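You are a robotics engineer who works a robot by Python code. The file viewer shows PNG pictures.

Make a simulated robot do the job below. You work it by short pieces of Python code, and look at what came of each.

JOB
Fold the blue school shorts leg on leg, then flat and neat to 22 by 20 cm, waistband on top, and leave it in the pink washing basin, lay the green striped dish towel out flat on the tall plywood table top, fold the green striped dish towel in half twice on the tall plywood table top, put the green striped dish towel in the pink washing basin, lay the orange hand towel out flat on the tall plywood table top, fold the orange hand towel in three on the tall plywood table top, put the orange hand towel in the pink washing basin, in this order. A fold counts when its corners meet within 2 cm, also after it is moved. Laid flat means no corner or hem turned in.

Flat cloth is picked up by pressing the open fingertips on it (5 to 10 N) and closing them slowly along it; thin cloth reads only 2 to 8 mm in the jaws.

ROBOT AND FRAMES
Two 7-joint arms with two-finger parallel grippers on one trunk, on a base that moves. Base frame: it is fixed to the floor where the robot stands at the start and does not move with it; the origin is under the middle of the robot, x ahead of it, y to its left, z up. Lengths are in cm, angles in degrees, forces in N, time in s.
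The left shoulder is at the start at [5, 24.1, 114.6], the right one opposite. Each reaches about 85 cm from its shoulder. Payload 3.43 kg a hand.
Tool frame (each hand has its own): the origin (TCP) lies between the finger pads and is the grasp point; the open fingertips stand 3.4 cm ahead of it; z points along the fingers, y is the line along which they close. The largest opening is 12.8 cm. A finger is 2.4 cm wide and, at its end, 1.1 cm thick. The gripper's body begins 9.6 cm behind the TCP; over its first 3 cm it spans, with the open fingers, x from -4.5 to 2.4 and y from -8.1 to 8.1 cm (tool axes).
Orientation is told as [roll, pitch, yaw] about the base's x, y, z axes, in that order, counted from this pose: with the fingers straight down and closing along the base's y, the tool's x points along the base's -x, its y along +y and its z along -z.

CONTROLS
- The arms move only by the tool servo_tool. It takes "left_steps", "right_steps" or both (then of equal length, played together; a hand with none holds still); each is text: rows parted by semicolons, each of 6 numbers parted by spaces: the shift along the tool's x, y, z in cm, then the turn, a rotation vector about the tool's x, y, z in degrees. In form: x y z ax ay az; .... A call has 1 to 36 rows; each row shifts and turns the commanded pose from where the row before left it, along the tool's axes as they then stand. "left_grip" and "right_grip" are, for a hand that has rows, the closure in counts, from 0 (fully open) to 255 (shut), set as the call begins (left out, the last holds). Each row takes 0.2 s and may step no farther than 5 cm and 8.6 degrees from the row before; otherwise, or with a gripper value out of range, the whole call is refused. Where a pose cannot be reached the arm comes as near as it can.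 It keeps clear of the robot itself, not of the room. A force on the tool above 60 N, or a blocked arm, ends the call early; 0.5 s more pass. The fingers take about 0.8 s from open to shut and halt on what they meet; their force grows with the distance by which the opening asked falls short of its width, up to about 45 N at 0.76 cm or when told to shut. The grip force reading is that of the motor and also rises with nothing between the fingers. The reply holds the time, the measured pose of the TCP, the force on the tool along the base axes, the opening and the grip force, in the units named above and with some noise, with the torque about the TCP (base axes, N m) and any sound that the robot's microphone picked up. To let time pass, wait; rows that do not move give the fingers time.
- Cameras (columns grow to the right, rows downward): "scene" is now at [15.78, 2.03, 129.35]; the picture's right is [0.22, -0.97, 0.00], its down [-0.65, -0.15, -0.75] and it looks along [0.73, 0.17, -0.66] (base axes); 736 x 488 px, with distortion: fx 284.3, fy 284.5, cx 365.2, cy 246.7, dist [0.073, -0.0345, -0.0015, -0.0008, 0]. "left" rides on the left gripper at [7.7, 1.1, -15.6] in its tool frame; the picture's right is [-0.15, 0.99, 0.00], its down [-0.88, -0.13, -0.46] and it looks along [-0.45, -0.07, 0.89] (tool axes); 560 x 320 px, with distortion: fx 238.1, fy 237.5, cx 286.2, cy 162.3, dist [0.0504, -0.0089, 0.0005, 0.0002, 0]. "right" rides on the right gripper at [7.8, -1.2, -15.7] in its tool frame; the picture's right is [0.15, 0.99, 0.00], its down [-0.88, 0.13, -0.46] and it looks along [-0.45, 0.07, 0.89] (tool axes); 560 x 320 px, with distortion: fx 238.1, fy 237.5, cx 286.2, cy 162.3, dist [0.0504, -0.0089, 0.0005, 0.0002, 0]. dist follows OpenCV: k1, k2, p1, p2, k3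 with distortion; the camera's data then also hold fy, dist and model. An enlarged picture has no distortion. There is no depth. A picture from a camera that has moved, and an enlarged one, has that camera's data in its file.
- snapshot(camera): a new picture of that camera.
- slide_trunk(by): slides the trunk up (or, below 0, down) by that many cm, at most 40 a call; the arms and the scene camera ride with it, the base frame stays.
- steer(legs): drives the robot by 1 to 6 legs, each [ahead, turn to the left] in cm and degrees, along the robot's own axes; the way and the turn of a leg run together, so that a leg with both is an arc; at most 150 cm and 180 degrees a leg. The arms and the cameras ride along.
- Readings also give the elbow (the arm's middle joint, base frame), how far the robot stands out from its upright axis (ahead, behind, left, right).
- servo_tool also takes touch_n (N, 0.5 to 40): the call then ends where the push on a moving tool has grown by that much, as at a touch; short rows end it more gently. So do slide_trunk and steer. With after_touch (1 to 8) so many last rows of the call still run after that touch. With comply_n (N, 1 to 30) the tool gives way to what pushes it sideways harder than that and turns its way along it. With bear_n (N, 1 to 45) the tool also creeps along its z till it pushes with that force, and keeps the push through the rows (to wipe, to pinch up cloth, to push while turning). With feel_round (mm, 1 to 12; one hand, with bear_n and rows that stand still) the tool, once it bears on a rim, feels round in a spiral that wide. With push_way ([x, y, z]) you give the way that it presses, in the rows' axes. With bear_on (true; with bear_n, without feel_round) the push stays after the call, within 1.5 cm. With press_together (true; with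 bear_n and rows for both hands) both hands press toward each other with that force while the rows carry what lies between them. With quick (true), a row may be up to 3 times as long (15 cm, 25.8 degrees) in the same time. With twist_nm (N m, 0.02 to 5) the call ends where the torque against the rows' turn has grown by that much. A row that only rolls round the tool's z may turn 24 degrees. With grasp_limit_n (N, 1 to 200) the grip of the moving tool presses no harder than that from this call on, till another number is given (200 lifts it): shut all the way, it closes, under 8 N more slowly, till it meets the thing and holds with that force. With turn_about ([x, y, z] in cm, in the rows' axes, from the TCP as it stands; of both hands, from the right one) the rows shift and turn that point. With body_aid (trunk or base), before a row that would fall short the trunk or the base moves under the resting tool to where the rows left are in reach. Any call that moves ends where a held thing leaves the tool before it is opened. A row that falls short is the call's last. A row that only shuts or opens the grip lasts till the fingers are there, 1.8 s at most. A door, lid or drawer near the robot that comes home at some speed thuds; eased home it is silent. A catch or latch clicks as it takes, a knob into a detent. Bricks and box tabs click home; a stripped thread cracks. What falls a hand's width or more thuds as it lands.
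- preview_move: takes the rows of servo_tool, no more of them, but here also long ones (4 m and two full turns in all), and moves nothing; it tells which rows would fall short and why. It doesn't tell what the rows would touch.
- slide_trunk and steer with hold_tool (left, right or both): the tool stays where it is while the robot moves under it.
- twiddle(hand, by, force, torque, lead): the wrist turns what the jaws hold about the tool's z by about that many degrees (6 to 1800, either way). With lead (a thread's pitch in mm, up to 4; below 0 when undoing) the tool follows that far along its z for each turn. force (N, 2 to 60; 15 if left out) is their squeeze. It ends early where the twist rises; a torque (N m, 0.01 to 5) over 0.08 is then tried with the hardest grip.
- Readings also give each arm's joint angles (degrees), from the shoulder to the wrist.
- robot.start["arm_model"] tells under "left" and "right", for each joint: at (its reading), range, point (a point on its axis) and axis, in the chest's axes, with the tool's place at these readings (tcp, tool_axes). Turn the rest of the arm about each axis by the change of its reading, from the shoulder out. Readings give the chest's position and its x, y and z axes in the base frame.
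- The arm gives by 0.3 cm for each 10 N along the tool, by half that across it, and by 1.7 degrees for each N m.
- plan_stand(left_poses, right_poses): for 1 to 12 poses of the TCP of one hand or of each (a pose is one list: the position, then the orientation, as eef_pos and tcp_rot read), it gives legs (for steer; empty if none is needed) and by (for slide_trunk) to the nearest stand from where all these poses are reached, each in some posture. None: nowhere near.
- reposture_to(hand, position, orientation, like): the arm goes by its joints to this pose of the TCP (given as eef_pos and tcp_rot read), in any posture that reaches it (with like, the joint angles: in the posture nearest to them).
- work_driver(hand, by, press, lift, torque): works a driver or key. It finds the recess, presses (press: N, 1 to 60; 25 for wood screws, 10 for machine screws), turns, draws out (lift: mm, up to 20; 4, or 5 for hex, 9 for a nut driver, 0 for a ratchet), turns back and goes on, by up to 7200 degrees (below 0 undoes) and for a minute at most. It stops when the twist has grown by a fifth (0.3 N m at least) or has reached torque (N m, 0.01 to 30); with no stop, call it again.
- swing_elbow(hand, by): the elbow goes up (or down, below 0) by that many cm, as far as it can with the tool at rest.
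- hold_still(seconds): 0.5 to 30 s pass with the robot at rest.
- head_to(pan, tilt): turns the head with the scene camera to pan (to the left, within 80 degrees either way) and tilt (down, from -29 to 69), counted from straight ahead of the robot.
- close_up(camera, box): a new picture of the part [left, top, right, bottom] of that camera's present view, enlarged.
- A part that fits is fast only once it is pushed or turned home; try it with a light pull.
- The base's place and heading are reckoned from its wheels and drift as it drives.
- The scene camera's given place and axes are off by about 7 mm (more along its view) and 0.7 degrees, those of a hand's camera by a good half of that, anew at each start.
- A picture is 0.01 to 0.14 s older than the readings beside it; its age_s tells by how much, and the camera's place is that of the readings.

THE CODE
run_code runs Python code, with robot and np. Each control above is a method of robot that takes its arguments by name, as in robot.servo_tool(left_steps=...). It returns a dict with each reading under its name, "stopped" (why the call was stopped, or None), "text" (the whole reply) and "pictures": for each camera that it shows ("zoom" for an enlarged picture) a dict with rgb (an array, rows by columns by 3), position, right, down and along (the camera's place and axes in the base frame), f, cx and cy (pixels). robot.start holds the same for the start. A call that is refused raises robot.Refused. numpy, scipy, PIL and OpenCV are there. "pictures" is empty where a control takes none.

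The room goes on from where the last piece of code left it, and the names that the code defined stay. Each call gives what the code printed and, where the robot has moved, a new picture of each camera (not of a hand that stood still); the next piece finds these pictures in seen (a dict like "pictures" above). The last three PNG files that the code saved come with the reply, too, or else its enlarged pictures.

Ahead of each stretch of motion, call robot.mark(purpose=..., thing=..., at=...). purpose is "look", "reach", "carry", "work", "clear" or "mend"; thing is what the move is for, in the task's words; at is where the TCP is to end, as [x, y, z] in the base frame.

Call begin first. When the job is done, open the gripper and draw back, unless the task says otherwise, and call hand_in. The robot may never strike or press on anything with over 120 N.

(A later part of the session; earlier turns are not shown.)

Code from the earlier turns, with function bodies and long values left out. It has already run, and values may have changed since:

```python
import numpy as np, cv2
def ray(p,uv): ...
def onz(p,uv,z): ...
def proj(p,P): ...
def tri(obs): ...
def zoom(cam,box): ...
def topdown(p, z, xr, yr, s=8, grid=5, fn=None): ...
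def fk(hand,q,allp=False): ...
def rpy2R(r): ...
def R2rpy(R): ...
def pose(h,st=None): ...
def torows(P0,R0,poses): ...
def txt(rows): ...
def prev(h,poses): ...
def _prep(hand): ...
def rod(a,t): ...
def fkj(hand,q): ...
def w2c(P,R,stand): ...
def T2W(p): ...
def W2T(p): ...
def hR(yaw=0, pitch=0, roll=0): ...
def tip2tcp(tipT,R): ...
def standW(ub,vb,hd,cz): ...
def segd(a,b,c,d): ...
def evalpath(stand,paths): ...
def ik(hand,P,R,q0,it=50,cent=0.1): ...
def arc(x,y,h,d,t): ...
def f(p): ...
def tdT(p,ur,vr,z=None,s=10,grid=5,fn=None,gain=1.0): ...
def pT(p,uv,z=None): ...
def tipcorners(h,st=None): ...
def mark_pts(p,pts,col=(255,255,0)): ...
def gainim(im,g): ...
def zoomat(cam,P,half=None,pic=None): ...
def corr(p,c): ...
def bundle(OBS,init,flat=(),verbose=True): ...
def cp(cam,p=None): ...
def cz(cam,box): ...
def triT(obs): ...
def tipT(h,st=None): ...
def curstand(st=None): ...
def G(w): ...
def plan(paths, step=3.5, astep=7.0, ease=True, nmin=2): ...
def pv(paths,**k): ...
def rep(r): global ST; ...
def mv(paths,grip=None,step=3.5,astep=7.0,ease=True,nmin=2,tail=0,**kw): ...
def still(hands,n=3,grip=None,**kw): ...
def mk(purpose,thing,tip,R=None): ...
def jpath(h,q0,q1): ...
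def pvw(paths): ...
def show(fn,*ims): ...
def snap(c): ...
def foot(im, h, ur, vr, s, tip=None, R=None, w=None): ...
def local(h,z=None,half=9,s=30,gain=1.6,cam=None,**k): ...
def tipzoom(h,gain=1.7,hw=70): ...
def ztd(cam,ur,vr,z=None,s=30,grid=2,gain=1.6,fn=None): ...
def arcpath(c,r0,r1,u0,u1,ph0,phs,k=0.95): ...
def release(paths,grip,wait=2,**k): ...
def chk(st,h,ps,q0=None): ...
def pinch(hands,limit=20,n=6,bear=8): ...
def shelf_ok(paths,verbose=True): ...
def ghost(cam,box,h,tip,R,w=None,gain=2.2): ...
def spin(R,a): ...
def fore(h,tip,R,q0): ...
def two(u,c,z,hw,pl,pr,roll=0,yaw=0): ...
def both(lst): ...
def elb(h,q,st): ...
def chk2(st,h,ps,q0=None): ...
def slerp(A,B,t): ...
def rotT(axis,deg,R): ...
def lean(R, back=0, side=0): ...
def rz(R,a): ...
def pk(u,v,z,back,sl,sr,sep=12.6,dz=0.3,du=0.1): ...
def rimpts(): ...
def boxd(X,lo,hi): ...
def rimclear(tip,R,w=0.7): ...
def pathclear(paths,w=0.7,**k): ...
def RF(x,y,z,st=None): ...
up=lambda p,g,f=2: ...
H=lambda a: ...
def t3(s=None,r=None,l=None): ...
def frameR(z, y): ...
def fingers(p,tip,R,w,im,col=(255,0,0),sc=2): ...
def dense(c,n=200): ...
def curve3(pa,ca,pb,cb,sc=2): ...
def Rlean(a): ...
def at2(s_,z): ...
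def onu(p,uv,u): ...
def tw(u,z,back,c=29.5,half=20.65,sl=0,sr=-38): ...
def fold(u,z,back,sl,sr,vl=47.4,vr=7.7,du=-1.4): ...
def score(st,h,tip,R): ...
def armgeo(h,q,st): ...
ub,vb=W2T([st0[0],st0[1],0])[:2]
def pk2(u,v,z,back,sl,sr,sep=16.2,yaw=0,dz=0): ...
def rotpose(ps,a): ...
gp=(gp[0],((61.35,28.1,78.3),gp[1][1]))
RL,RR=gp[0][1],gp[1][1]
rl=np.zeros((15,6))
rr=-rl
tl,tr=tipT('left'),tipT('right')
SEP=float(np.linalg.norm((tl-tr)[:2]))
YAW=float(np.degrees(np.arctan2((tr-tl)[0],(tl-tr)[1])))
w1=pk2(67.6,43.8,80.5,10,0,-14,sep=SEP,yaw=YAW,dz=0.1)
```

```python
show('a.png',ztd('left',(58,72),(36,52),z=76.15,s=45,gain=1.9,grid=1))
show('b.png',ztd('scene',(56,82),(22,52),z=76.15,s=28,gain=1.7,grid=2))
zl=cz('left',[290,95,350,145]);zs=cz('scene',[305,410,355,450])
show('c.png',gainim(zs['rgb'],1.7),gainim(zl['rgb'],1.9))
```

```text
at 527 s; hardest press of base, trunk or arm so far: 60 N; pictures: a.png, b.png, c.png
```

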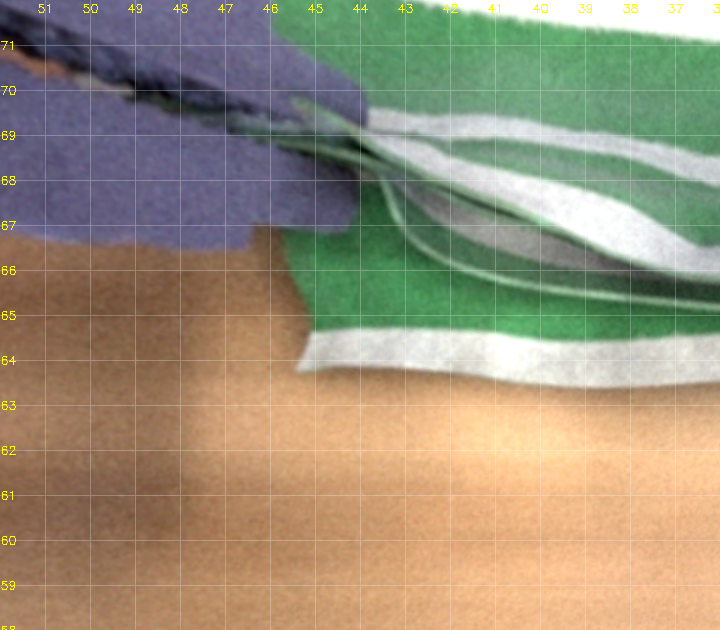

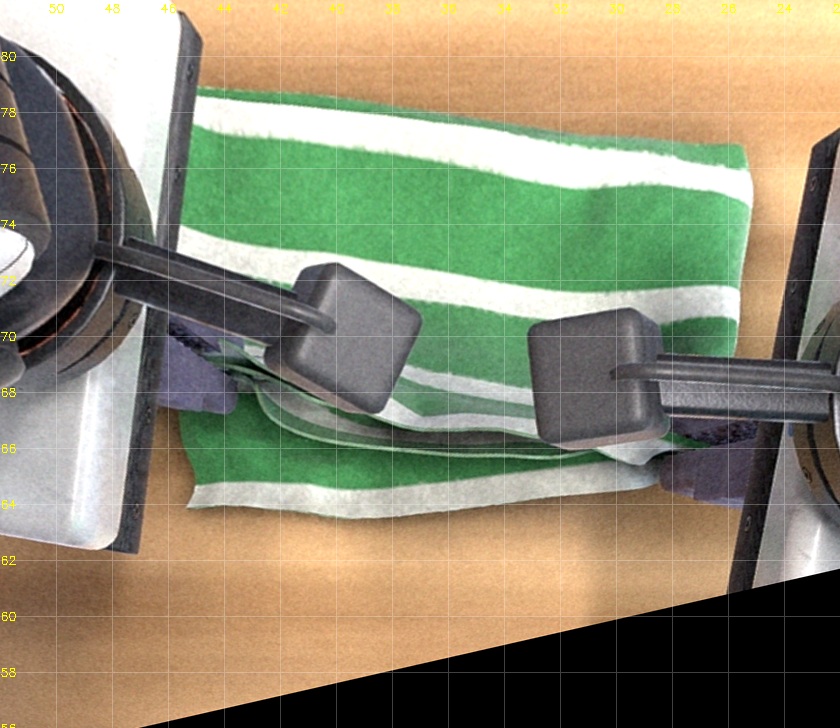

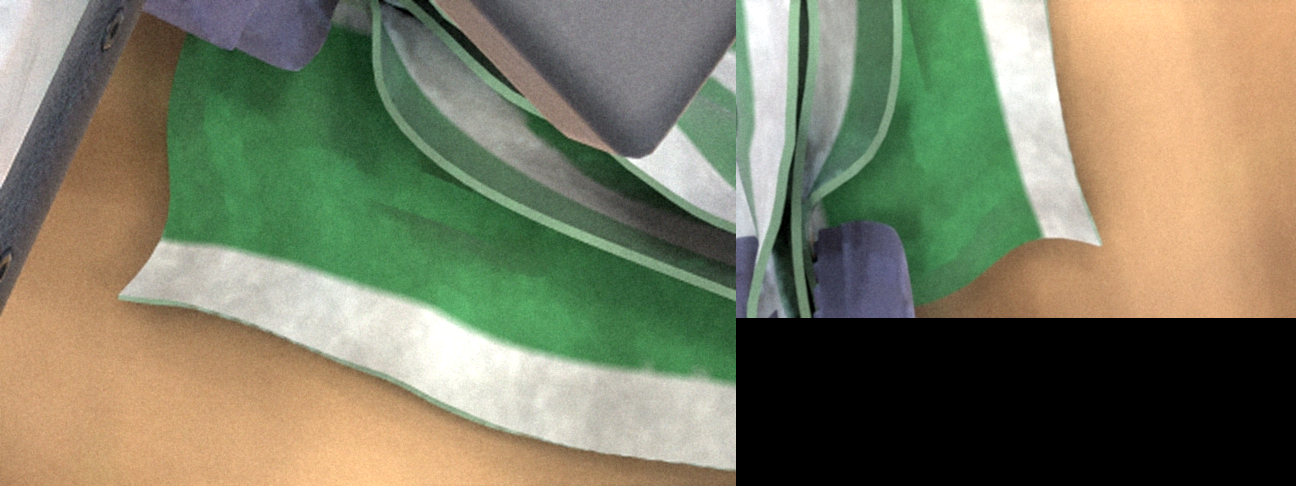

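```python
print('corner',triT([(zs,(119,297)),(zl,(1101-736,245))]))
print('band',triT([(zs,(160,240)),(zl,(1042-736,238))]))
show('a.png',gainim(zoom('right',[235,0,335,150])['rgb'],2.2),gainim(zoom('scene',[380,420,430,465])['rgb'],1.8))
show('b.png',gainim(zoom('left',[190,120,290,190])['rgb'],1.8))
```

```text
corner (array([63.67, 45.18, 76.85]), array([0.03, 0.03]))
band (array([64.53, 44.91, 76.67]), array([0.04, 0.04]))
at 527 s; hardest press of base, trunk or arm so far: 60 N; pictures: a.png, b.png
```

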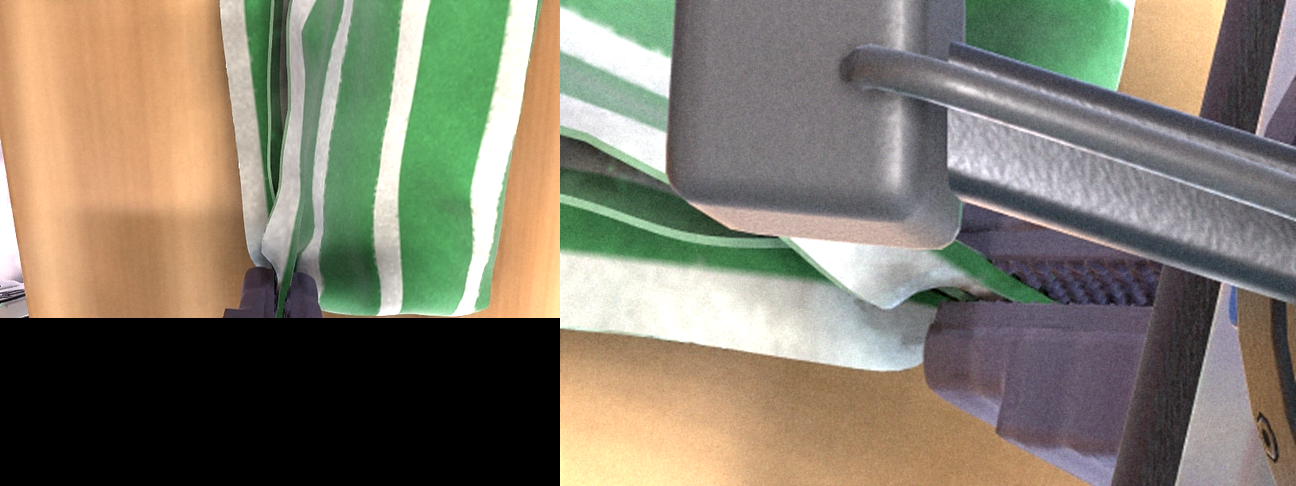

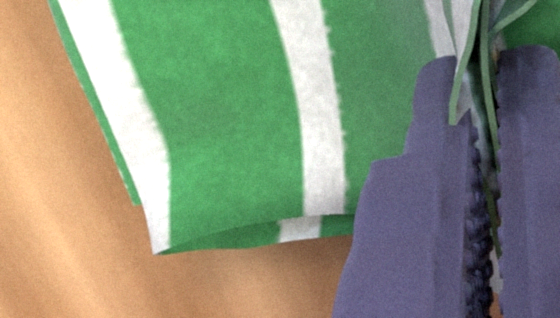

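```python
Ra=rz(lean(hR(-90),8,-14),-9);Rb=rz(lean(hR(-90),-4,-13),-9)
mk('mend','green striped dish towel',(58.9,28.4,77.3),Rb)
P={'right':[((63.3,27.7,77.2),Ra)],'left':[((67.3,43.8,79.3),pose('left')[1])]}
mv(P,step=1.3)
P={'right':[((63.0,27.8,77.7),Rb),((58.9,28.5,77.35),Rb)]}
print(pv(P))
release(P,{'right':3.6},wait=2,step=1.2,astep=5)
show('a.png',gainim(zoom('scene',[290,340,440,488])['rgb'],1.8))
show('b.png',ztd('left',(58,72),(34,52),z=76.4,s=40,gain=1.9,grid=1),local('right',half=7,s=40,gain=1.9))
show('c.png',tipzoom('right',2.0,70))
```

```text
t=528.1 stop=None
  L tip [67.27 43.82 79.3 ] w=0.38 gf=19.6 F=[-0.5  1.2 -0.2] q=[  56   38  -85  123 -130   86  -24]
  R tip [63.35 27.72 77.24] w=0.40 gf=18.5 F=[-1.3 -1.3  1.4] q=[  57   34  -99  130 -143   78   27]
  * left joints allow a turn about the tool's z of: [180.0, -230.0]
  * right joints allow a turn about the tool's z of: [180.0, -250.0]
  * hardest press of base, trunk or arm so far: 60 N
  * stops so far: 2
4 rows: every row is in reach
t=530.9 stop=None
  L tip [67.28 43.82 79.31] w=0.38 gf=20.3 F=[-0.4  1.2 -0.3] q=[  56   38  -85  123 -130   87  -24]
  R tip [58.85 28.49 77.37] w=3.60 gf=0.1 F=[-0.7 -2.3 -1.2] q=[  57   34  -97  129 -130   74   25]
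  * right joints allow a turn about the tool's z of: [200.0, -240.0]
  * hardest press of base, trunk or arm so far: 60 N
  * stops so far: 2
at 531 s; hardest press of base, trunk or arm so far: 60 N; pictures: scene, right, left, a.png, b.png, c.png
```

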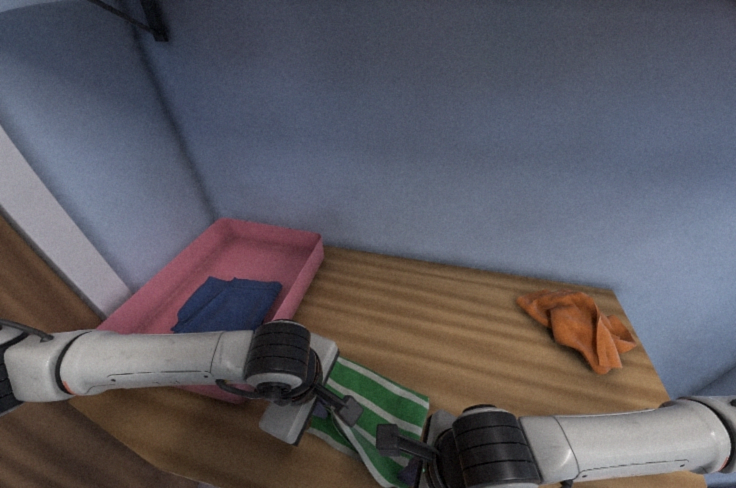

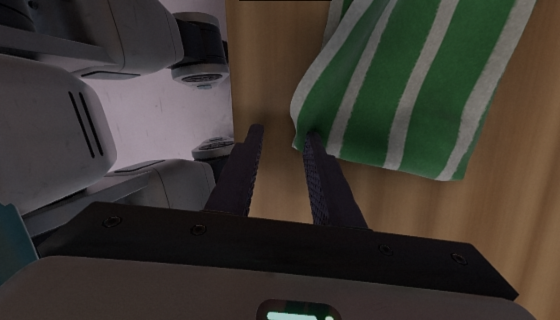

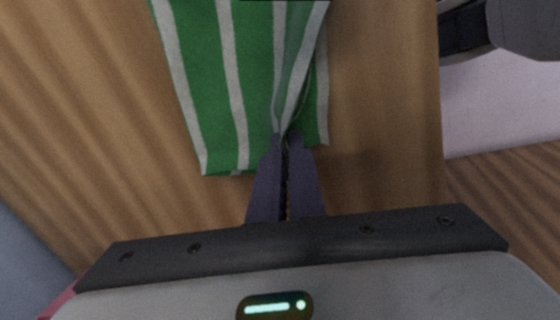

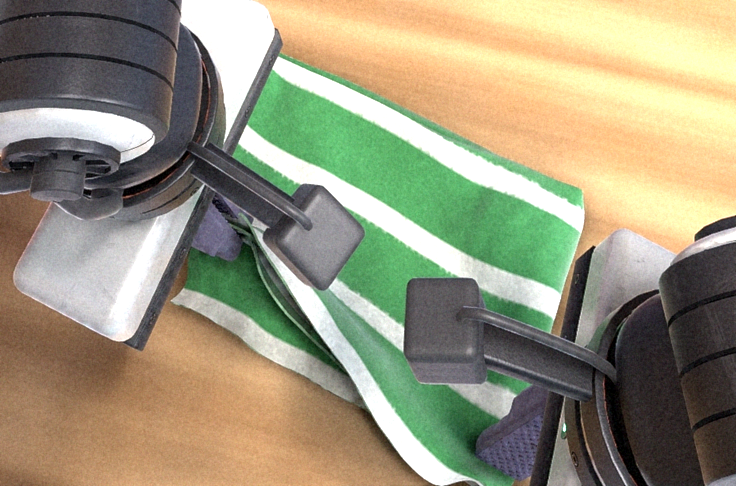

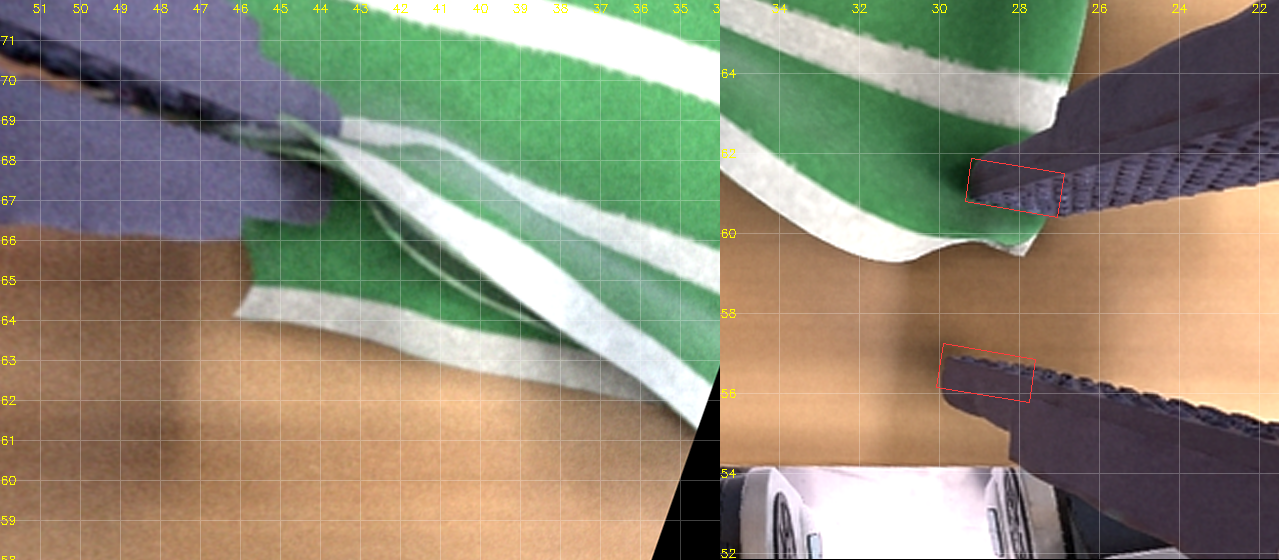

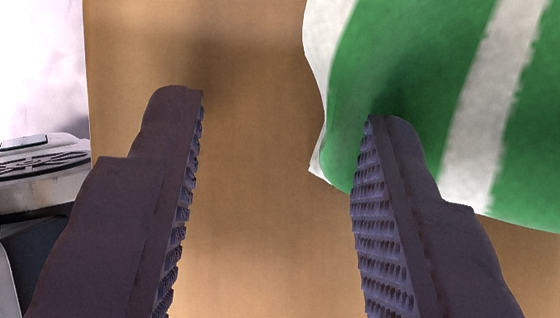

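```python
Rl=rz(lean(hR(90),13,0),-10)
mk('mend','green striped dish towel',(66.9,44.3,76.4),Rl)
mv({'left':[((67.4,42.7,77.3),Rl)],'right':[((58.85,28.5,78.3),Rb)]},step=1.0,astep=4)
mv({'left':[((67.4,42.7,75.9),Rl)]},step=0.5,ease=False,touch_n=5)
P,R=pose('left');d=R.T@T2W([-0.4,1.5,0])
rows=np.zeros((5,6));rows[2:,:3]=d/3
rep(robot.servo_tool(left_steps=txt(rows),bear_n=4))
show('a.png',gainim(zoom('scene',[290,340,440,488])['rgb'],1.8))
show('b.png',local('left',half=7,s=40,gain=1.9,z=76.2),local('right',half=7,s=40,gain=1.9))
```

```text
t=532.3 stop=None
  L tip [67.38 42.67 77.26] w=0.38 gf=19.2 F=[-1.9  0.9  2.1] q=[  54   36  -88  123 -138   84  -21]
  R tip [58.85 28.49 78.28] w=3.60 gf=0.0 F=[-1.  -1.9 -1.5] q=[  58   34  -96  130 -128   76   26]
  * left joints allow a turn about the tool's z of: [190.0, -230.0]
  * right joints allow a turn about the tool's z of: [200.0, -250.0]
  * hardest press of base, trunk or arm so far: 60 N
  * stops so far: 2
t=533.7 stop=stopped in row 3 (left hand): the force on the tool changed by as much as was asked; the commanded pose now lies on the row's line, as far along as the tool got
  L tip [67.45 42.69 76.48] w=0.38 gf=19.4 F=[-1.4  0.9  3.1] q=[  53   36  -89  122 -138   84  -22]
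  R tip [58.85 28.48 78.26] w=3.60 gf=0.0 F=[-1.6 -1.9 -0.3] q=[  58   34  -96  130 -128   76   26]
  * left joints allow a turn about the tool's z of: [190.0, -230.0]
  * hardest press of base, trunk or arm so far: 60 N
  * stops so far: 2
  * stopped in row 3 (left hand): the force on the tool changed by as much as was asked; the commanded pose now lies on the row's line, as far along as the tool got
t=535.1 stop=None
  L tip [67.05 44.16 76.46] w=0.38 gf=19.8 F=[-0.4 -2.2  5.2] q=[  53   39  -89  123 -139   82  -23]
  R tip [58.85 28.47 78.27] w=3.60 gf=0.0 F=[-1.6 -1.9 -0.3] q=[  58   34  -96  130 -128   76   26]
  * left joints allow a turn about the tool's z of: [190.0, -230.0]
  * hardest press of base, trunk or arm so far: 60 N
  * stops so far: 2
at 535 s; hardest press of base, trunk or arm so far: 60 N; pictures: scene, right, left, a.png, b.png
```

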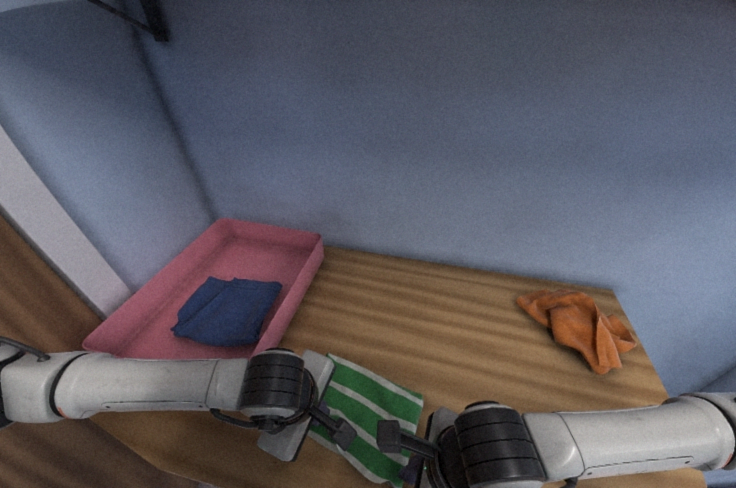

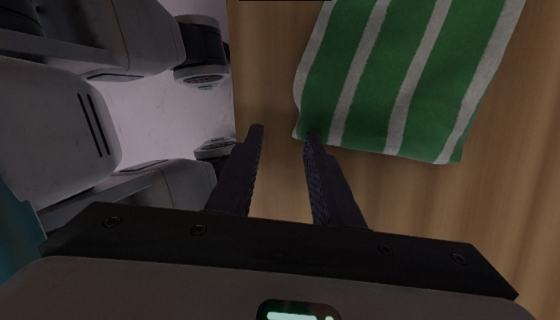

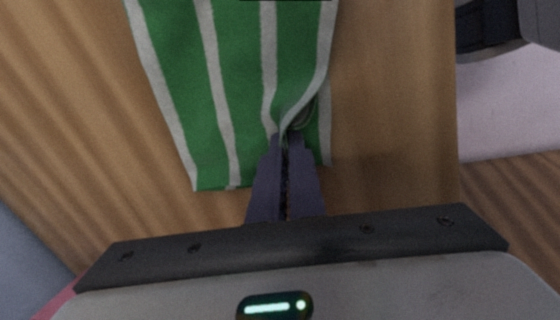

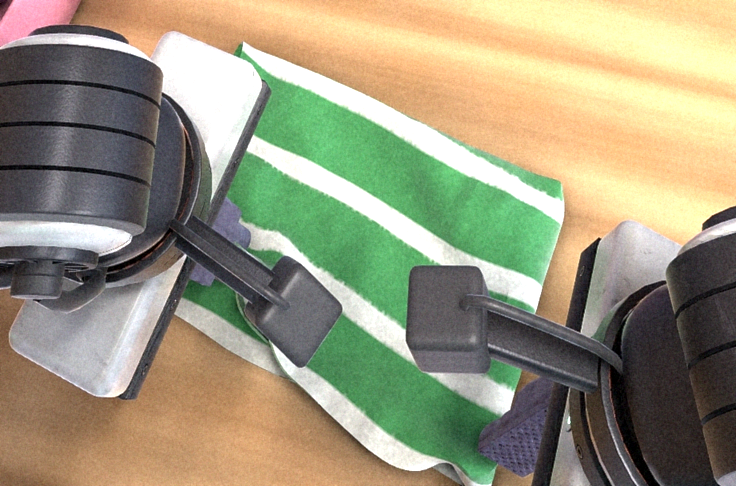

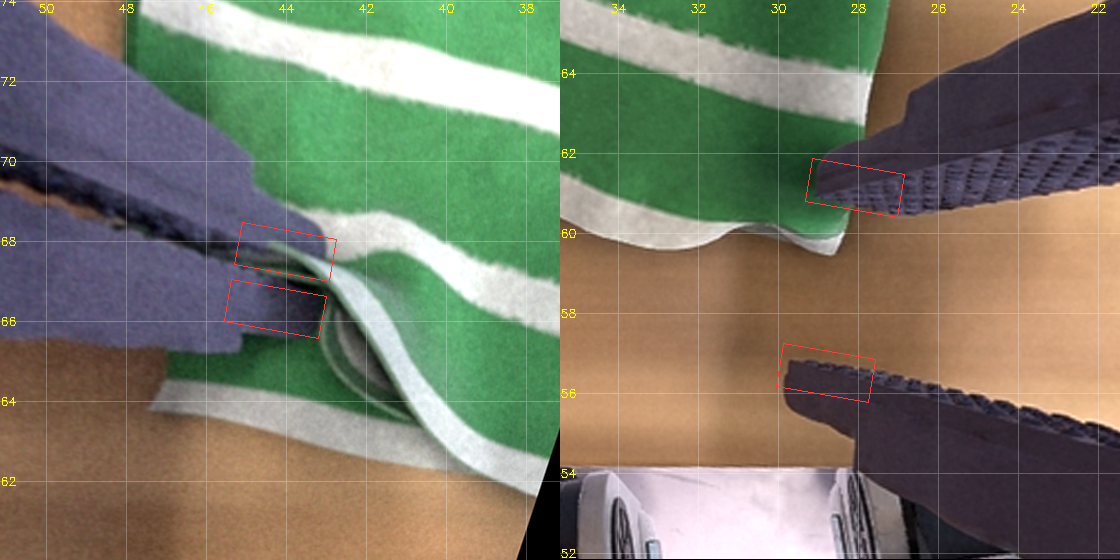

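```python
Rl2=rz(lean(hR(90),-4,0),-10)
mk('mend','green striped dish towel',(62.3,45.8,76.7),Rl2)
mv({'left':[((67.0,44.2,77.3),Rl)]},step=1,ease=False)
P={'left':[((66.6,44.9,77.5),Rl2),((62.3,45.8,77.05),Rl2)],'right':[((59.4,29.2,78.3),Rb),((59.6,29.9,77.4),Rb)]}
print(pv(P))
release(P,{'left':3.6},wait=2,step=1.2,astep=5)
show('a.png',gainim(zoom('scene',[290,340,440,488])['rgb'],1.8))
show('b.png',local('left',half=7,s=40,gain=1.9,z=76.4),tipzoom('left',1.8,70))
```

```text
t=535.9 stop=None
  L tip [66.95 44.25 77.15] w=0.38 gf=19.9 F=[-1.4  0.2 -1. ] q=[  53   39  -88  124 -138   83  -22]
  R tip [58.86 28.48 78.27] w=3.60 gf=0.1 F=[-1.6 -1.9 -0.2] q=[  58   34  -96  130 -128   76   26]
  * left joints allow a turn about the tool's z of: [190.0, -230.0]
  * hardest press of base, trunk or arm so far: 60 N
  * stops so far: 2
5 rows: every row is in reach
t=538.8 stop=None
  L tip [62.34 45.82 77.1 ] w=3.58 gf=0.4 F=[-1.4  2.2 -1.1] q=[  55   38  -86  119 -119   90  -27]
  R tip [59.58 29.87 77.39] w=3.60 gf=0.1 F=[-0.7 -1.3  1. ] q=[  57   32  -96  127 -128   75   25]
  * left joints allow a turn about the tool's z of: [150.0, -220.0]
  * right joints allow a turn about the tool's z of: [190.0, -250.0]
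  * hardest press of base, trunk or arm so far: 60 N
  * stops so far: 2
at 539 s; hardest press of base, trunk or arm so far: 60 N; pictures: scene, right, left, a.png, b.png
```

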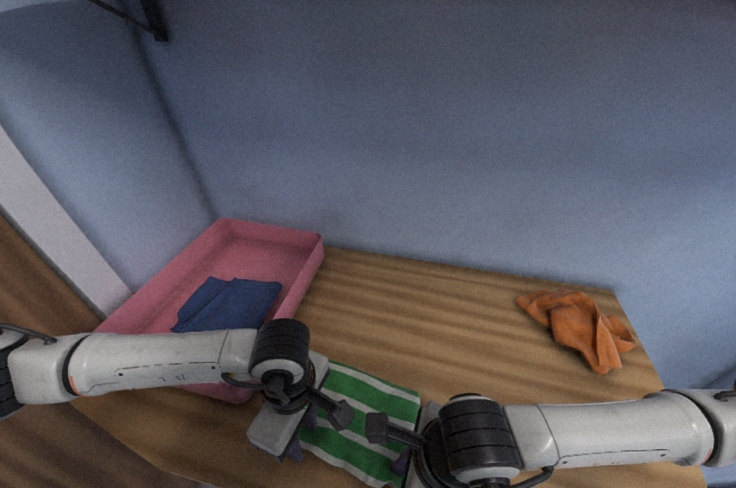

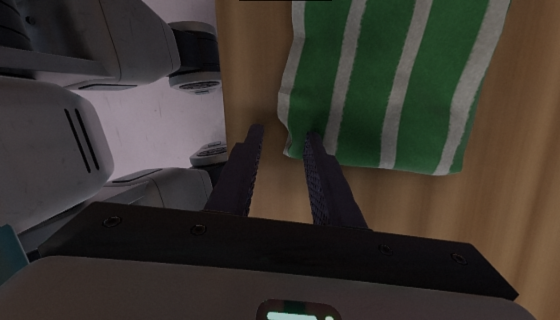

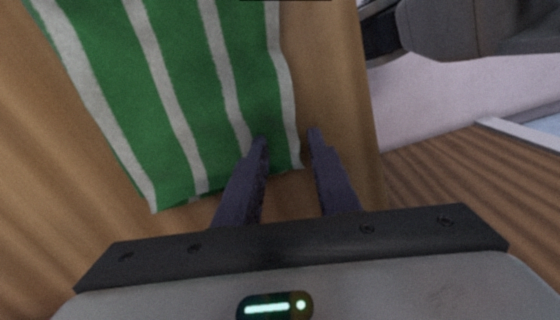

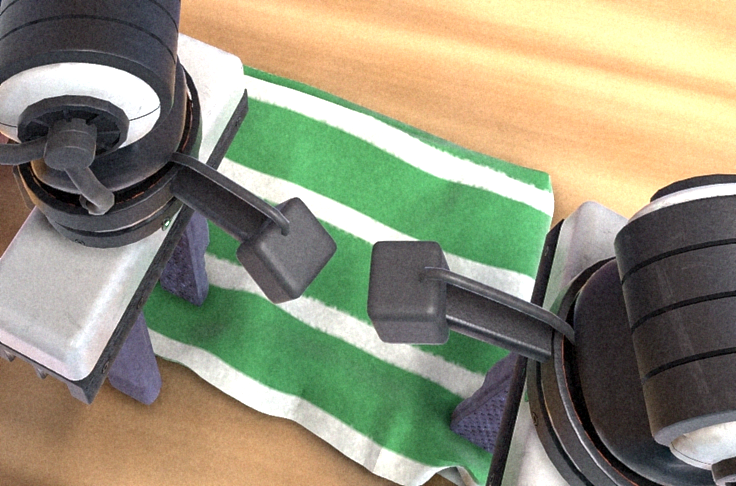

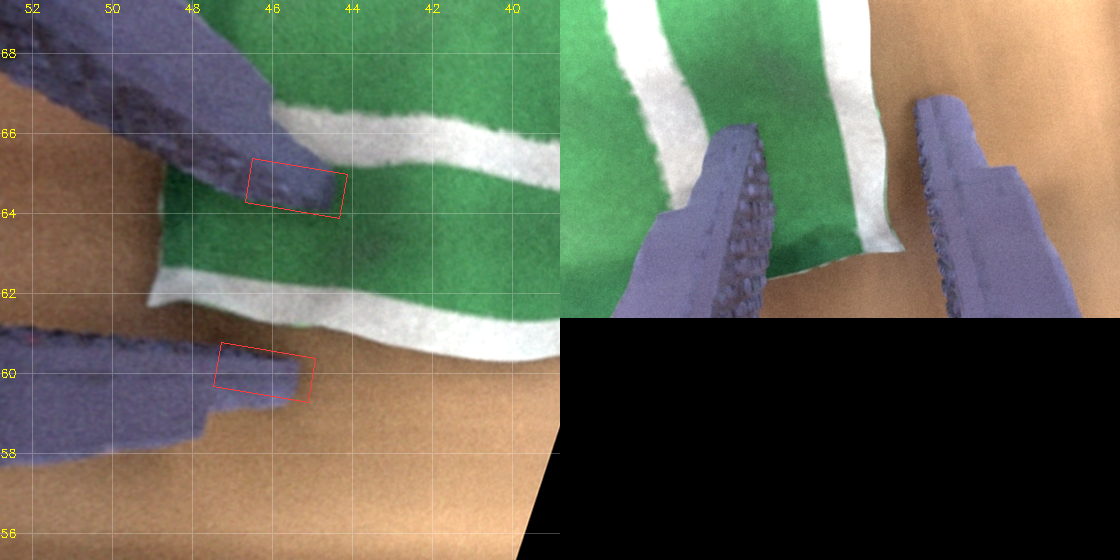

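```python
show('b.png',ztd('left',(56,82),(30,54),z=76.6,s=28,gain=1.9),ztd('right',(56,82),(22,44),z=76.6,s=28,gain=1.9))
show('a.png',gainim(zoom('left',[130,170,230,230])['rgb'],2.0),gainim(zoom('left',[250,130,330,185])['rgb'],2.0))
```

```text
at 539 s; hardest press of base, trunk or arm so far: 60 N; pictures: b.png, a.png
```

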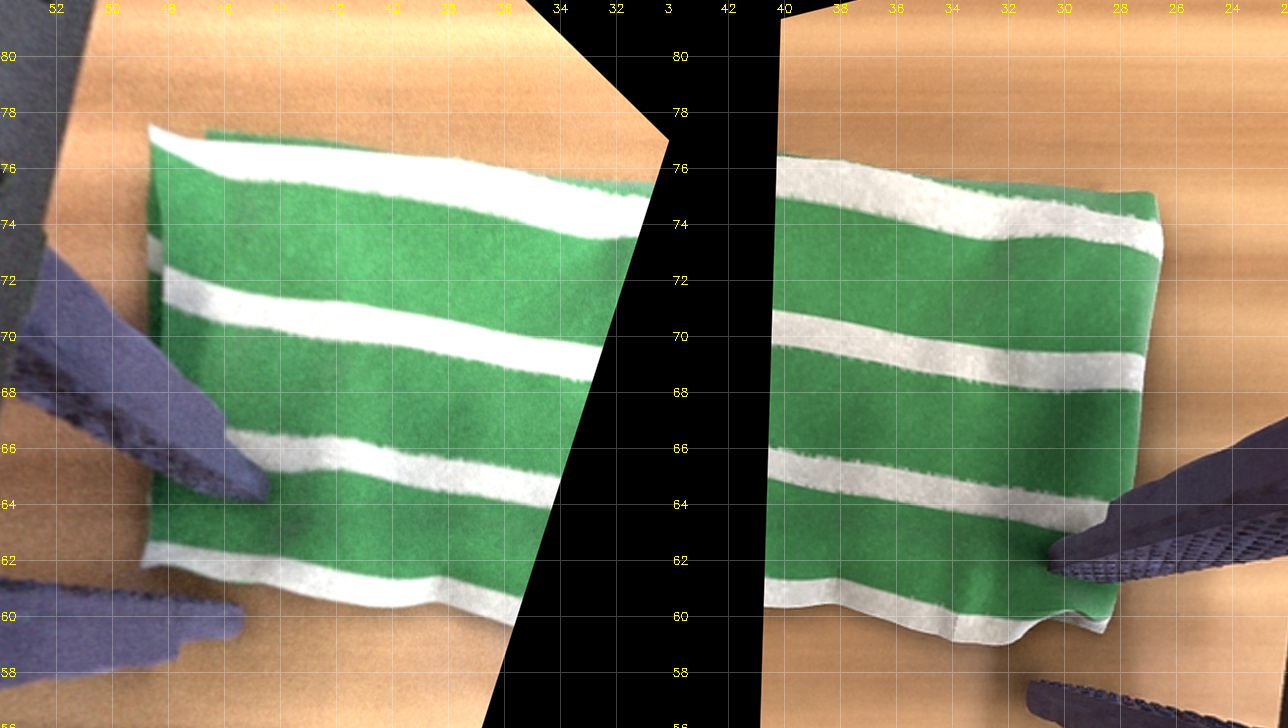

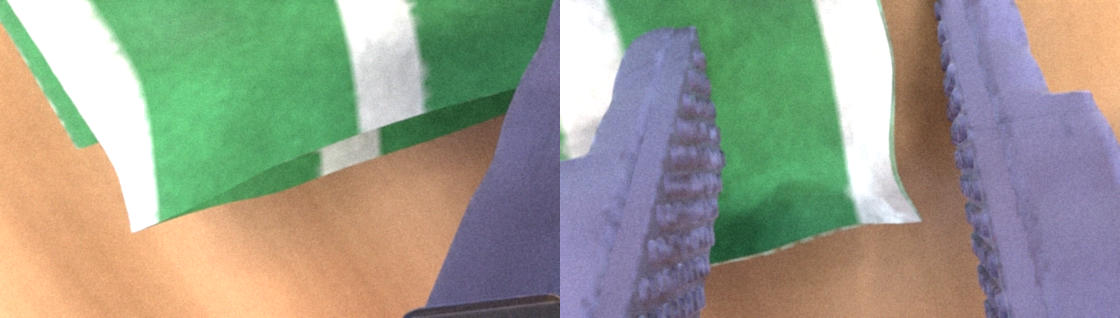

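```python
def scan(seq,hds,czs,q0l=[69,22,-101,109,-121,80,-30],q0r=[73,46,-102,112,-107,72,10]):
    for hd in hds:
        for czz in czs:
            st=standW(ub,vb,hd,czz);print('heading',hd,'chest',czz)
            chk2(st,'left',[a for a,b in seq],q0l);chk2(st,'right',[b for a,b in seq],q0r)
seq=[pk2(76,81.5,93,12,0,-14,sep=16),pk2(88.7,81.5,80.8,22,-4,-18,sep=16),pk2(93,81.5,80.8,32,-4,-18,sep=16)]
scan(seq,(20,25),(120.7,112))
print([(rimclear(*a,3),rimclear(*b,3)) for a,b in seq])
seq=[pk2(75.5,44.3,76.4,-5,0,-14,sep=16,yaw=-5),pk2(66,44.5,90,0,0,-14,sep=16,yaw=-5),pk2(68,46,99,5,0,-14,sep=16,yaw=-5)]
scan(seq,(8,20),(120.7,112))
```

```text
heading 20 chest 120.7
   l [76.  81.5 93. ] err 0.0/0.0 [ 88  54 -89  80 -92  77 -84] elbow [ 40.  82. 120.] wrist [ 70.  82. 119.]
   l [88.7 81.5 80.8] err 0.0/0.0 [ 74  32 -88  48 -99  54 -91] elbow [ 50.  76. 113.] wrist [ 79.  80. 106.]
   l [93.  81.5 80.8] err 0.0/0.0 [ 71  30 -86  44 -99  42 -93] elbow [ 50.  75. 112.] wrist [ 79.  80. 104.]
   r [76.  65.5 93. ] err 0.0/0.0 [  89  -19  -93   52 -102   74    2] elbow [ 69.  29. 120.] wrist [ 71.  59. 119.]
   r [88.7 65.5 80.8] err 0.5/1.2 [  71  -23  -90   24 -120   52  -18] elbow [ 66.  30. 112.] wrist [ 79.  57. 105.]
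   r [93.  65.5 80.8] err 0.9/2.1 [  69  -23  -90   22 -133   46  -14] elbow [ 66.  30. 111.] wrist [ 79.  57. 103.]
heading 20 chest 112
   l [76.  81.5 93. ] err 0.0/0.0 [ 99  53 -91  78 -87  86 -85] elbow [ 41.  82. 115.] wrist [ 70.  82. 119.]
   l [88.7 81.5 80.8] err 0.0/0.0 [ 84  36 -90  56 -97  62 -88] elbow [ 49.  78. 109.] wrist [ 79.  80. 106.]
   l [93.  81.5 80.8] err 0.0/0.0 [ 80  35 -87  54 -99  51 -88] elbow [ 49.  77. 108.] wrist [ 79.  80. 104.]
   r [76.  65.5 93. ] err 0.0/0.0 [100 -20 -91  50 -92  79  -1] elbow [ 69.  29. 117.] wrist [ 71.  59. 119.]
   r [88.7 65.5 80.8] err 0.0/0.0 [  83  -20  -95   33 -108   60  -15] elbow [ 69.  29. 108.] wrist [ 79.  57. 105.]
   r [93.  65.5 80.8] err 0.0/0.0 [  81  -22  -98   29 -117   54  -13] elbow [ 68.  30. 108.] wrist [ 79.  57. 103.]
heading 25 chest 120.7
   l [76.  81.5 93. ] err 0.0/0.0 [ 88  45 -89  73 -92  77 -87] elbow [ 40.  81. 120.] wrist [ 70.  82. 119.]
   l [88.7 81.5 80.8] err 0.0/0.0 [ 75  20 -88  35 -96  54 -99] elbow [ 50.  73. 113.] wrist [ 79.  80. 106.]
   l [93.  81.5 80.8] err 0.0/0.0 [  72   17  -84   29  -95   43 -104] elbow [ 51.  71. 112.] wrist [ 79.  80. 104.]
   r [76.  65.5 93. ] err 0.0/0.0 [  90  -11  -94   60 -102   74    7] elbow [ 72.  29. 120.] wrist [ 71.  59. 119.]
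   r [88.7 65.5 80.8] err 0.0/0.0 [  75  -14  -99   35 -114   53   -9] elbow [ 70.  30. 113.] wrist [ 79.  57. 105.]
   r [93.  65.5 80.8] err 0.0/0.0 [  73  -17 -103   28 -122   47   -7] elbow [ 69.  31. 112.] wrist [ 79.  57. 103.]
heading 25 chest 112
   l [76.  81.5 93. ] err 0.0/0.0 [ 99  44 -91  71 -86  85 -87] elbow [ 41.  81. 116.] wrist [ 70.  82. 119.]
   l [88.7 81.5 80.8] err 0.0/0.0 [ 84  25 -90  45 -95  62 -93] elbow [ 49.  75. 109.] wrist [ 79.  80. 106.]
   l [93.  81.5 80.8] err 0.0/0.0 [ 81  24 -87  43 -97  51 -94] elbow [ 49.  75. 107.] wrist [ 79.  80. 104.]
   r [76.  65.5 93. ] err 0.0/0.0 [100 -12 -92  59 -93  79   5] elbow [ 71.  29. 117.] wrist [ 71.  59. 119.]
   r [88.7 65.5 80.8] err 0.0/0.0 [  85  -10  -97   46 -110   61   -6] elbow [ 72.  28. 109.] wrist [ 79.  57. 105.]
   r [93.  65.5 80.8] err 0.0/0.0 [  84  -11 -101   43 -119   57   -3] elbow [ 72.  29. 108.] wrist [ 79.  57. 103.]
[(np.float64(11.4), np.float64(9.9)), (np.float64(9.5), np.float64(3.2)), (np.float64(8.2), np.float64(2.4))]
heading 8 chest 120.7
   l [75.5 44.3 76.4] err 0.0/0.0 [  72   24  -98   87 -102   78  -38] elbow [ 61.  68. 112.] wrist [ 78.  44. 103.]
   l [66.  44.5 90. ] err 0.0/0.0 [ 91  36 -99 124 -94  83 -15] elbow [ 59.  73. 121.] wrist [ 66.  44. 117.]
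   l [68 46 99] err 0.0/0.0 [108  40 -98 125 -82  83 -19] elbow [ 56.  75. 128.] wrist [ 66.  46. 126.]
   r [74.1 28.4 76.4] err 0.0/0.0 [  67   34  -95  101 -106   64   -8] elbow [ 68.  -6. 110.] wrist [ 76.  22. 102.]
   r [64.6 28.6 90. ] err 0.0/0.0 [  82   36  -93  133 -104   76   20] elbow [ 70.  -7. 117.] wrist [ 64.  22. 116.]
   r [66.6 30.1 99. ] err 0.0/0.0 [100  33 -90 131 -90  77  22] elbow [ 70.  -6. 126.] wrist [ 64.  24. 125.]
heading 8 chest 112
   l [75.5 44.3 76.4] err 0.0/0.0 [ 84  26 -98  94 -92  83 -35] elbow [ 62.  69. 109.] wrist [ 78.  44. 103.]
   l [66.  44.5 90. ] err 0.0/0.0 [107  36 -98 123 -77  84 -17] elbow [ 58.  73. 120.] wrist [ 66.  44. 117.]
   l [68 46 99] err 0.0/0.0 [122  39 -98 119 -66  87 -24] elbow [ 54.  74. 125.] wrist [ 66.  46. 126.]
   r [74.1 28.4 76.4] err 0.0/0.0 [ 77  36 -92 109 -97  70  -5] elbow [ 69.  -7. 106.] wrist [ 76.  22. 102.]
   r [64.6 28.6 90. ] err 0.0/0.0 [ 98  36 -88 133 -86  77  20] elbow [ 70.  -7. 116.] wrist [ 64.  22. 116.]
   r [66.6 30.1 99. ] err 0.0/0.0 [115  33 -87 126 -72  79  17] elbow [ 68.  -6. 124.] wrist [ 64.  24. 125.]
heading 20 chest 120.7
   l [75.5 44.3 76.4] err 0.0/0.0 [  73    6  -98   72 -100   79  -47] elbow [ 57.  65. 111.] wrist [ 78.  44. 103.]
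   l [66.  44.5 90. ] err 0.0/0.0 [  92   21 -100  112  -91   81  -24] elbow [ 55.  72. 122.] wrist [ 66.  44. 117.]
   l [68 46 99] err 0.0/0.0 [107  24 -98 114 -81  81 -27] elbow [ 52.  73. 129.] wrist [ 66.  46. 126.]
   r [74.1 28.4 76.4] err 0.0/0.0 [  63   50  -93  112 -110   61    0] elbow [ 72.  -7. 111.] wrist [ 76.  22. 102.]
   r [64.6 28.6 90. ] err 0.0/0.0 [  79   51  -90  143 -108   78   28] elbow [ 74.  -6. 116.] wrist [ 64.  22. 116.]
   r [66.6 30.1 99. ] err 0.0/0.0 [100  46 -89 141 -90  80  31] elbow [ 75.  -4. 125.] wrist [ 64.  24. 125.]
heading 20 chest 112
   l [75.5 44.3 76.4] err 0.0/0.0 [ 85   8 -99  79 -90  83 -44] elbow [ 58.  66. 109.] wrist [ 78.  44. 103.]
   l [66.  44.5 90. ] err 0.0/0.0 [107  21 -98 112 -76  83 -26] elbow [ 53.  72. 120.] wrist [ 66.  44. 117.]
   l [68 46 99] err 0.0/0.0 [120  24 -97 108 -66  84 -33] elbow [ 50.  72. 127.] wrist [ 66.  46. 126.]
   r [74.1 28.4 76.4] err 0.0/0.0 [  75   54  -91  120 -100   69    2] elbow [ 73.  -8. 107.] wrist [ 76.  22. 102.]
   r [64.6 28.6 90. ] err 0.0/0.0 [ 97  51 -86 143 -86  80  29] elbow [ 74.  -6. 115.] wrist [ 64.  22. 116.]
   r [66.6 30.1 99. ] err 0.0/0.0 [117  46 -86 135 -71  82  26] elbow [ 73.  -5. 123.] wrist [ 64.  24. 125.]
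at 539 s; hardest press of base, trunk or arm so far: 60 N; pictures: none, as the robot has not moved
```

```python
mk('mend','green striped dish towel',(62.3,45.8,76.6),Rl2)
mv({'left':[((62.34,45.82,76.7),Rl2)],'right':[((59.58,29.87,76.9),Rb)]},step=0.5,ease=False)
still(['left','right'],n=4,bear_n=5)
hv=pk2(75.6,44.2,82.5,-5,0,-14,sep=15.8,yaw=-5)
P={'left':[((62.4,45.8,79.5),Rl2),((67,45.3,83.5),Rl2),hv[0]],'right':[((59.6,29.9,79.8),Rb),((65,29.4,83.5),Rb),hv[1]]}
print(pv(P))
mk('reach','green striped dish towel',*hv[0])
mv(P,step=3)
show('a.png',gainim(zoom('scene',[280,380,430,488])['rgb'],1.8))
show('b.png',ztd('left',(56,82),(30,54),z=76.6,s=28,gain=1.9),ztd('right',(56,82),(22,44),z=76.6,s=28,gain=1.9))
```

```text
t=539.5 stop=None
  L tip [62.32 45.83 76.76] w=3.58 gf=0.0 F=[-1.4  2.5  0.2] q=[  55   38  -86  118 -119   90  -28]
  R tip [59.57 29.84 76.91] w=3.60 gf=0.0 F=[-1.3 -1.6  0.5] q=[  57   32  -97  126 -129   74   24]
  * left joints allow a turn about the tool's z of: [150.0, -220.0]
  * right joints allow a turn about the tool's z of: [190.0, -240.0]
  * hardest press of base, trunk or arm so far: 60 N
  * stops so far: 2
t=540.5 stop=None
  L tip [62.34 45.81 76.62] w=3.55 gf=0.0 F=[-2.5  3.3  6.2] q=[  55   38  -86  118 -120   89  -28]
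  R tip [59.59 29.95 76.69] w=3.60 gf=0.0 F=[ 0.5 -2.3  2.4] q=[  57   32  -97  126 -129   74   24]
  * left joints allow a turn about the tool's z of: [150.0, -220.0]
  * right joints allow a turn about the tool's z of: [190.0, -240.0]
  * hardest press of base, trunk or arm so far: 60 N
  * stops so far: 2
7 rows: every row is in reach
t=542.6 stop=None
  L tip [75.62 44.22 82.24] w=3.58 gf=0.1 F=[ 0.1  1.1 -1.4] q=[  66   25  -79   92 -108   94  -38]
  R tip [74.3  28.4  82.46] w=3.60 gf=0.1 F=[-3.2 -1.2 -0.7] q=[  67   36  -84  107 -104   74   -6]
  * left joints allow a turn about the tool's z of: [130.0, -220.0]
  * right joints allow a turn about the tool's z of: [180.0, -160.0]
  * hardest press of base, trunk or arm so far: 60 N
  * stops so far: 2
at 543 s; hardest press of base, trunk or arm so far: 60 N; pictures: scene, right, left, a.png, b.png
```

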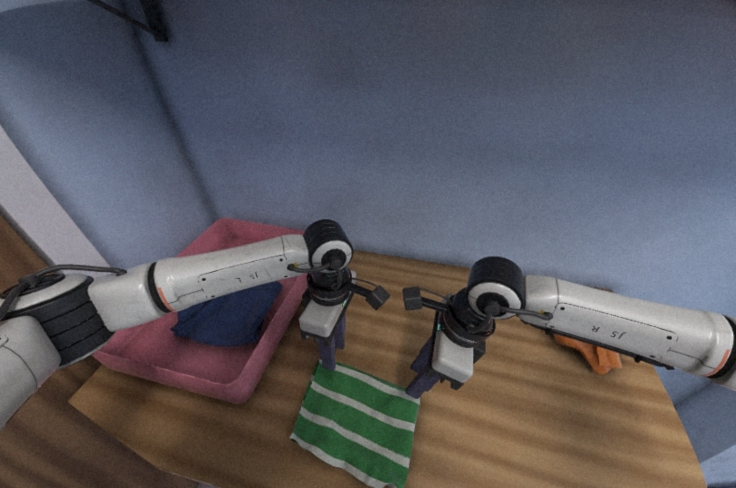

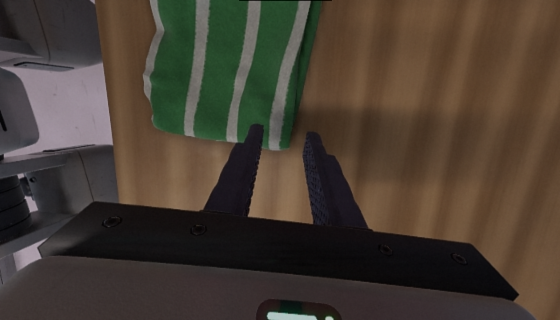

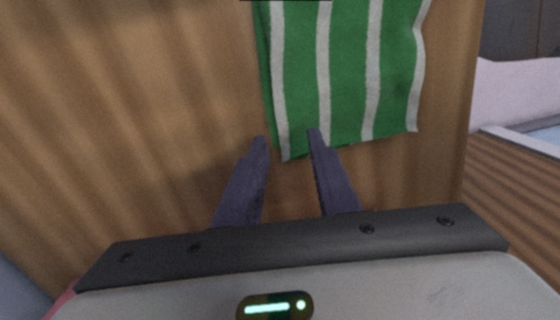

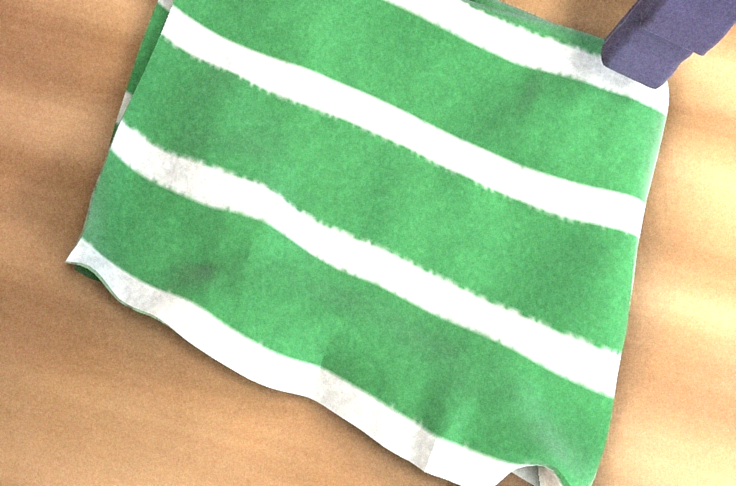

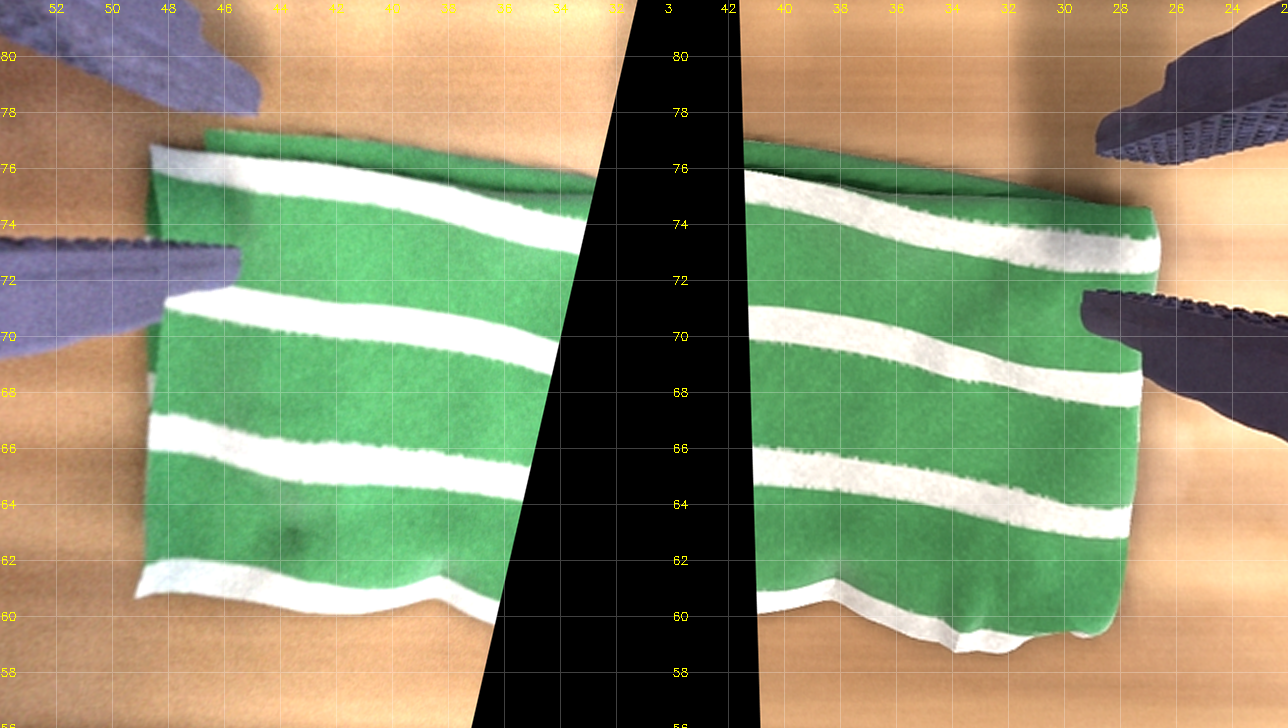

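```python
zs=cz('scene',[282,422,318,454]);zl=cz('left',[390,105,440,145])
show('a.png',gainim(zs['rgb'],1.7),gainim(zl['rgb'],1.9))
zs2=cz('scene',[305,352,345,382]);zl2=cz('left',[262,135,312,170])
show('b.png',gainim(zs2['rgb'],1.7),gainim(zl2['rgb'],1.9))
show('c.png',gainim(zoom('scene',[340,450,415,488])['rgb'],1.6))
```

```text
at 543 s; hardest press of base, trunk or arm so far: 60 N; pictures: a.png, b.png, c.png
```

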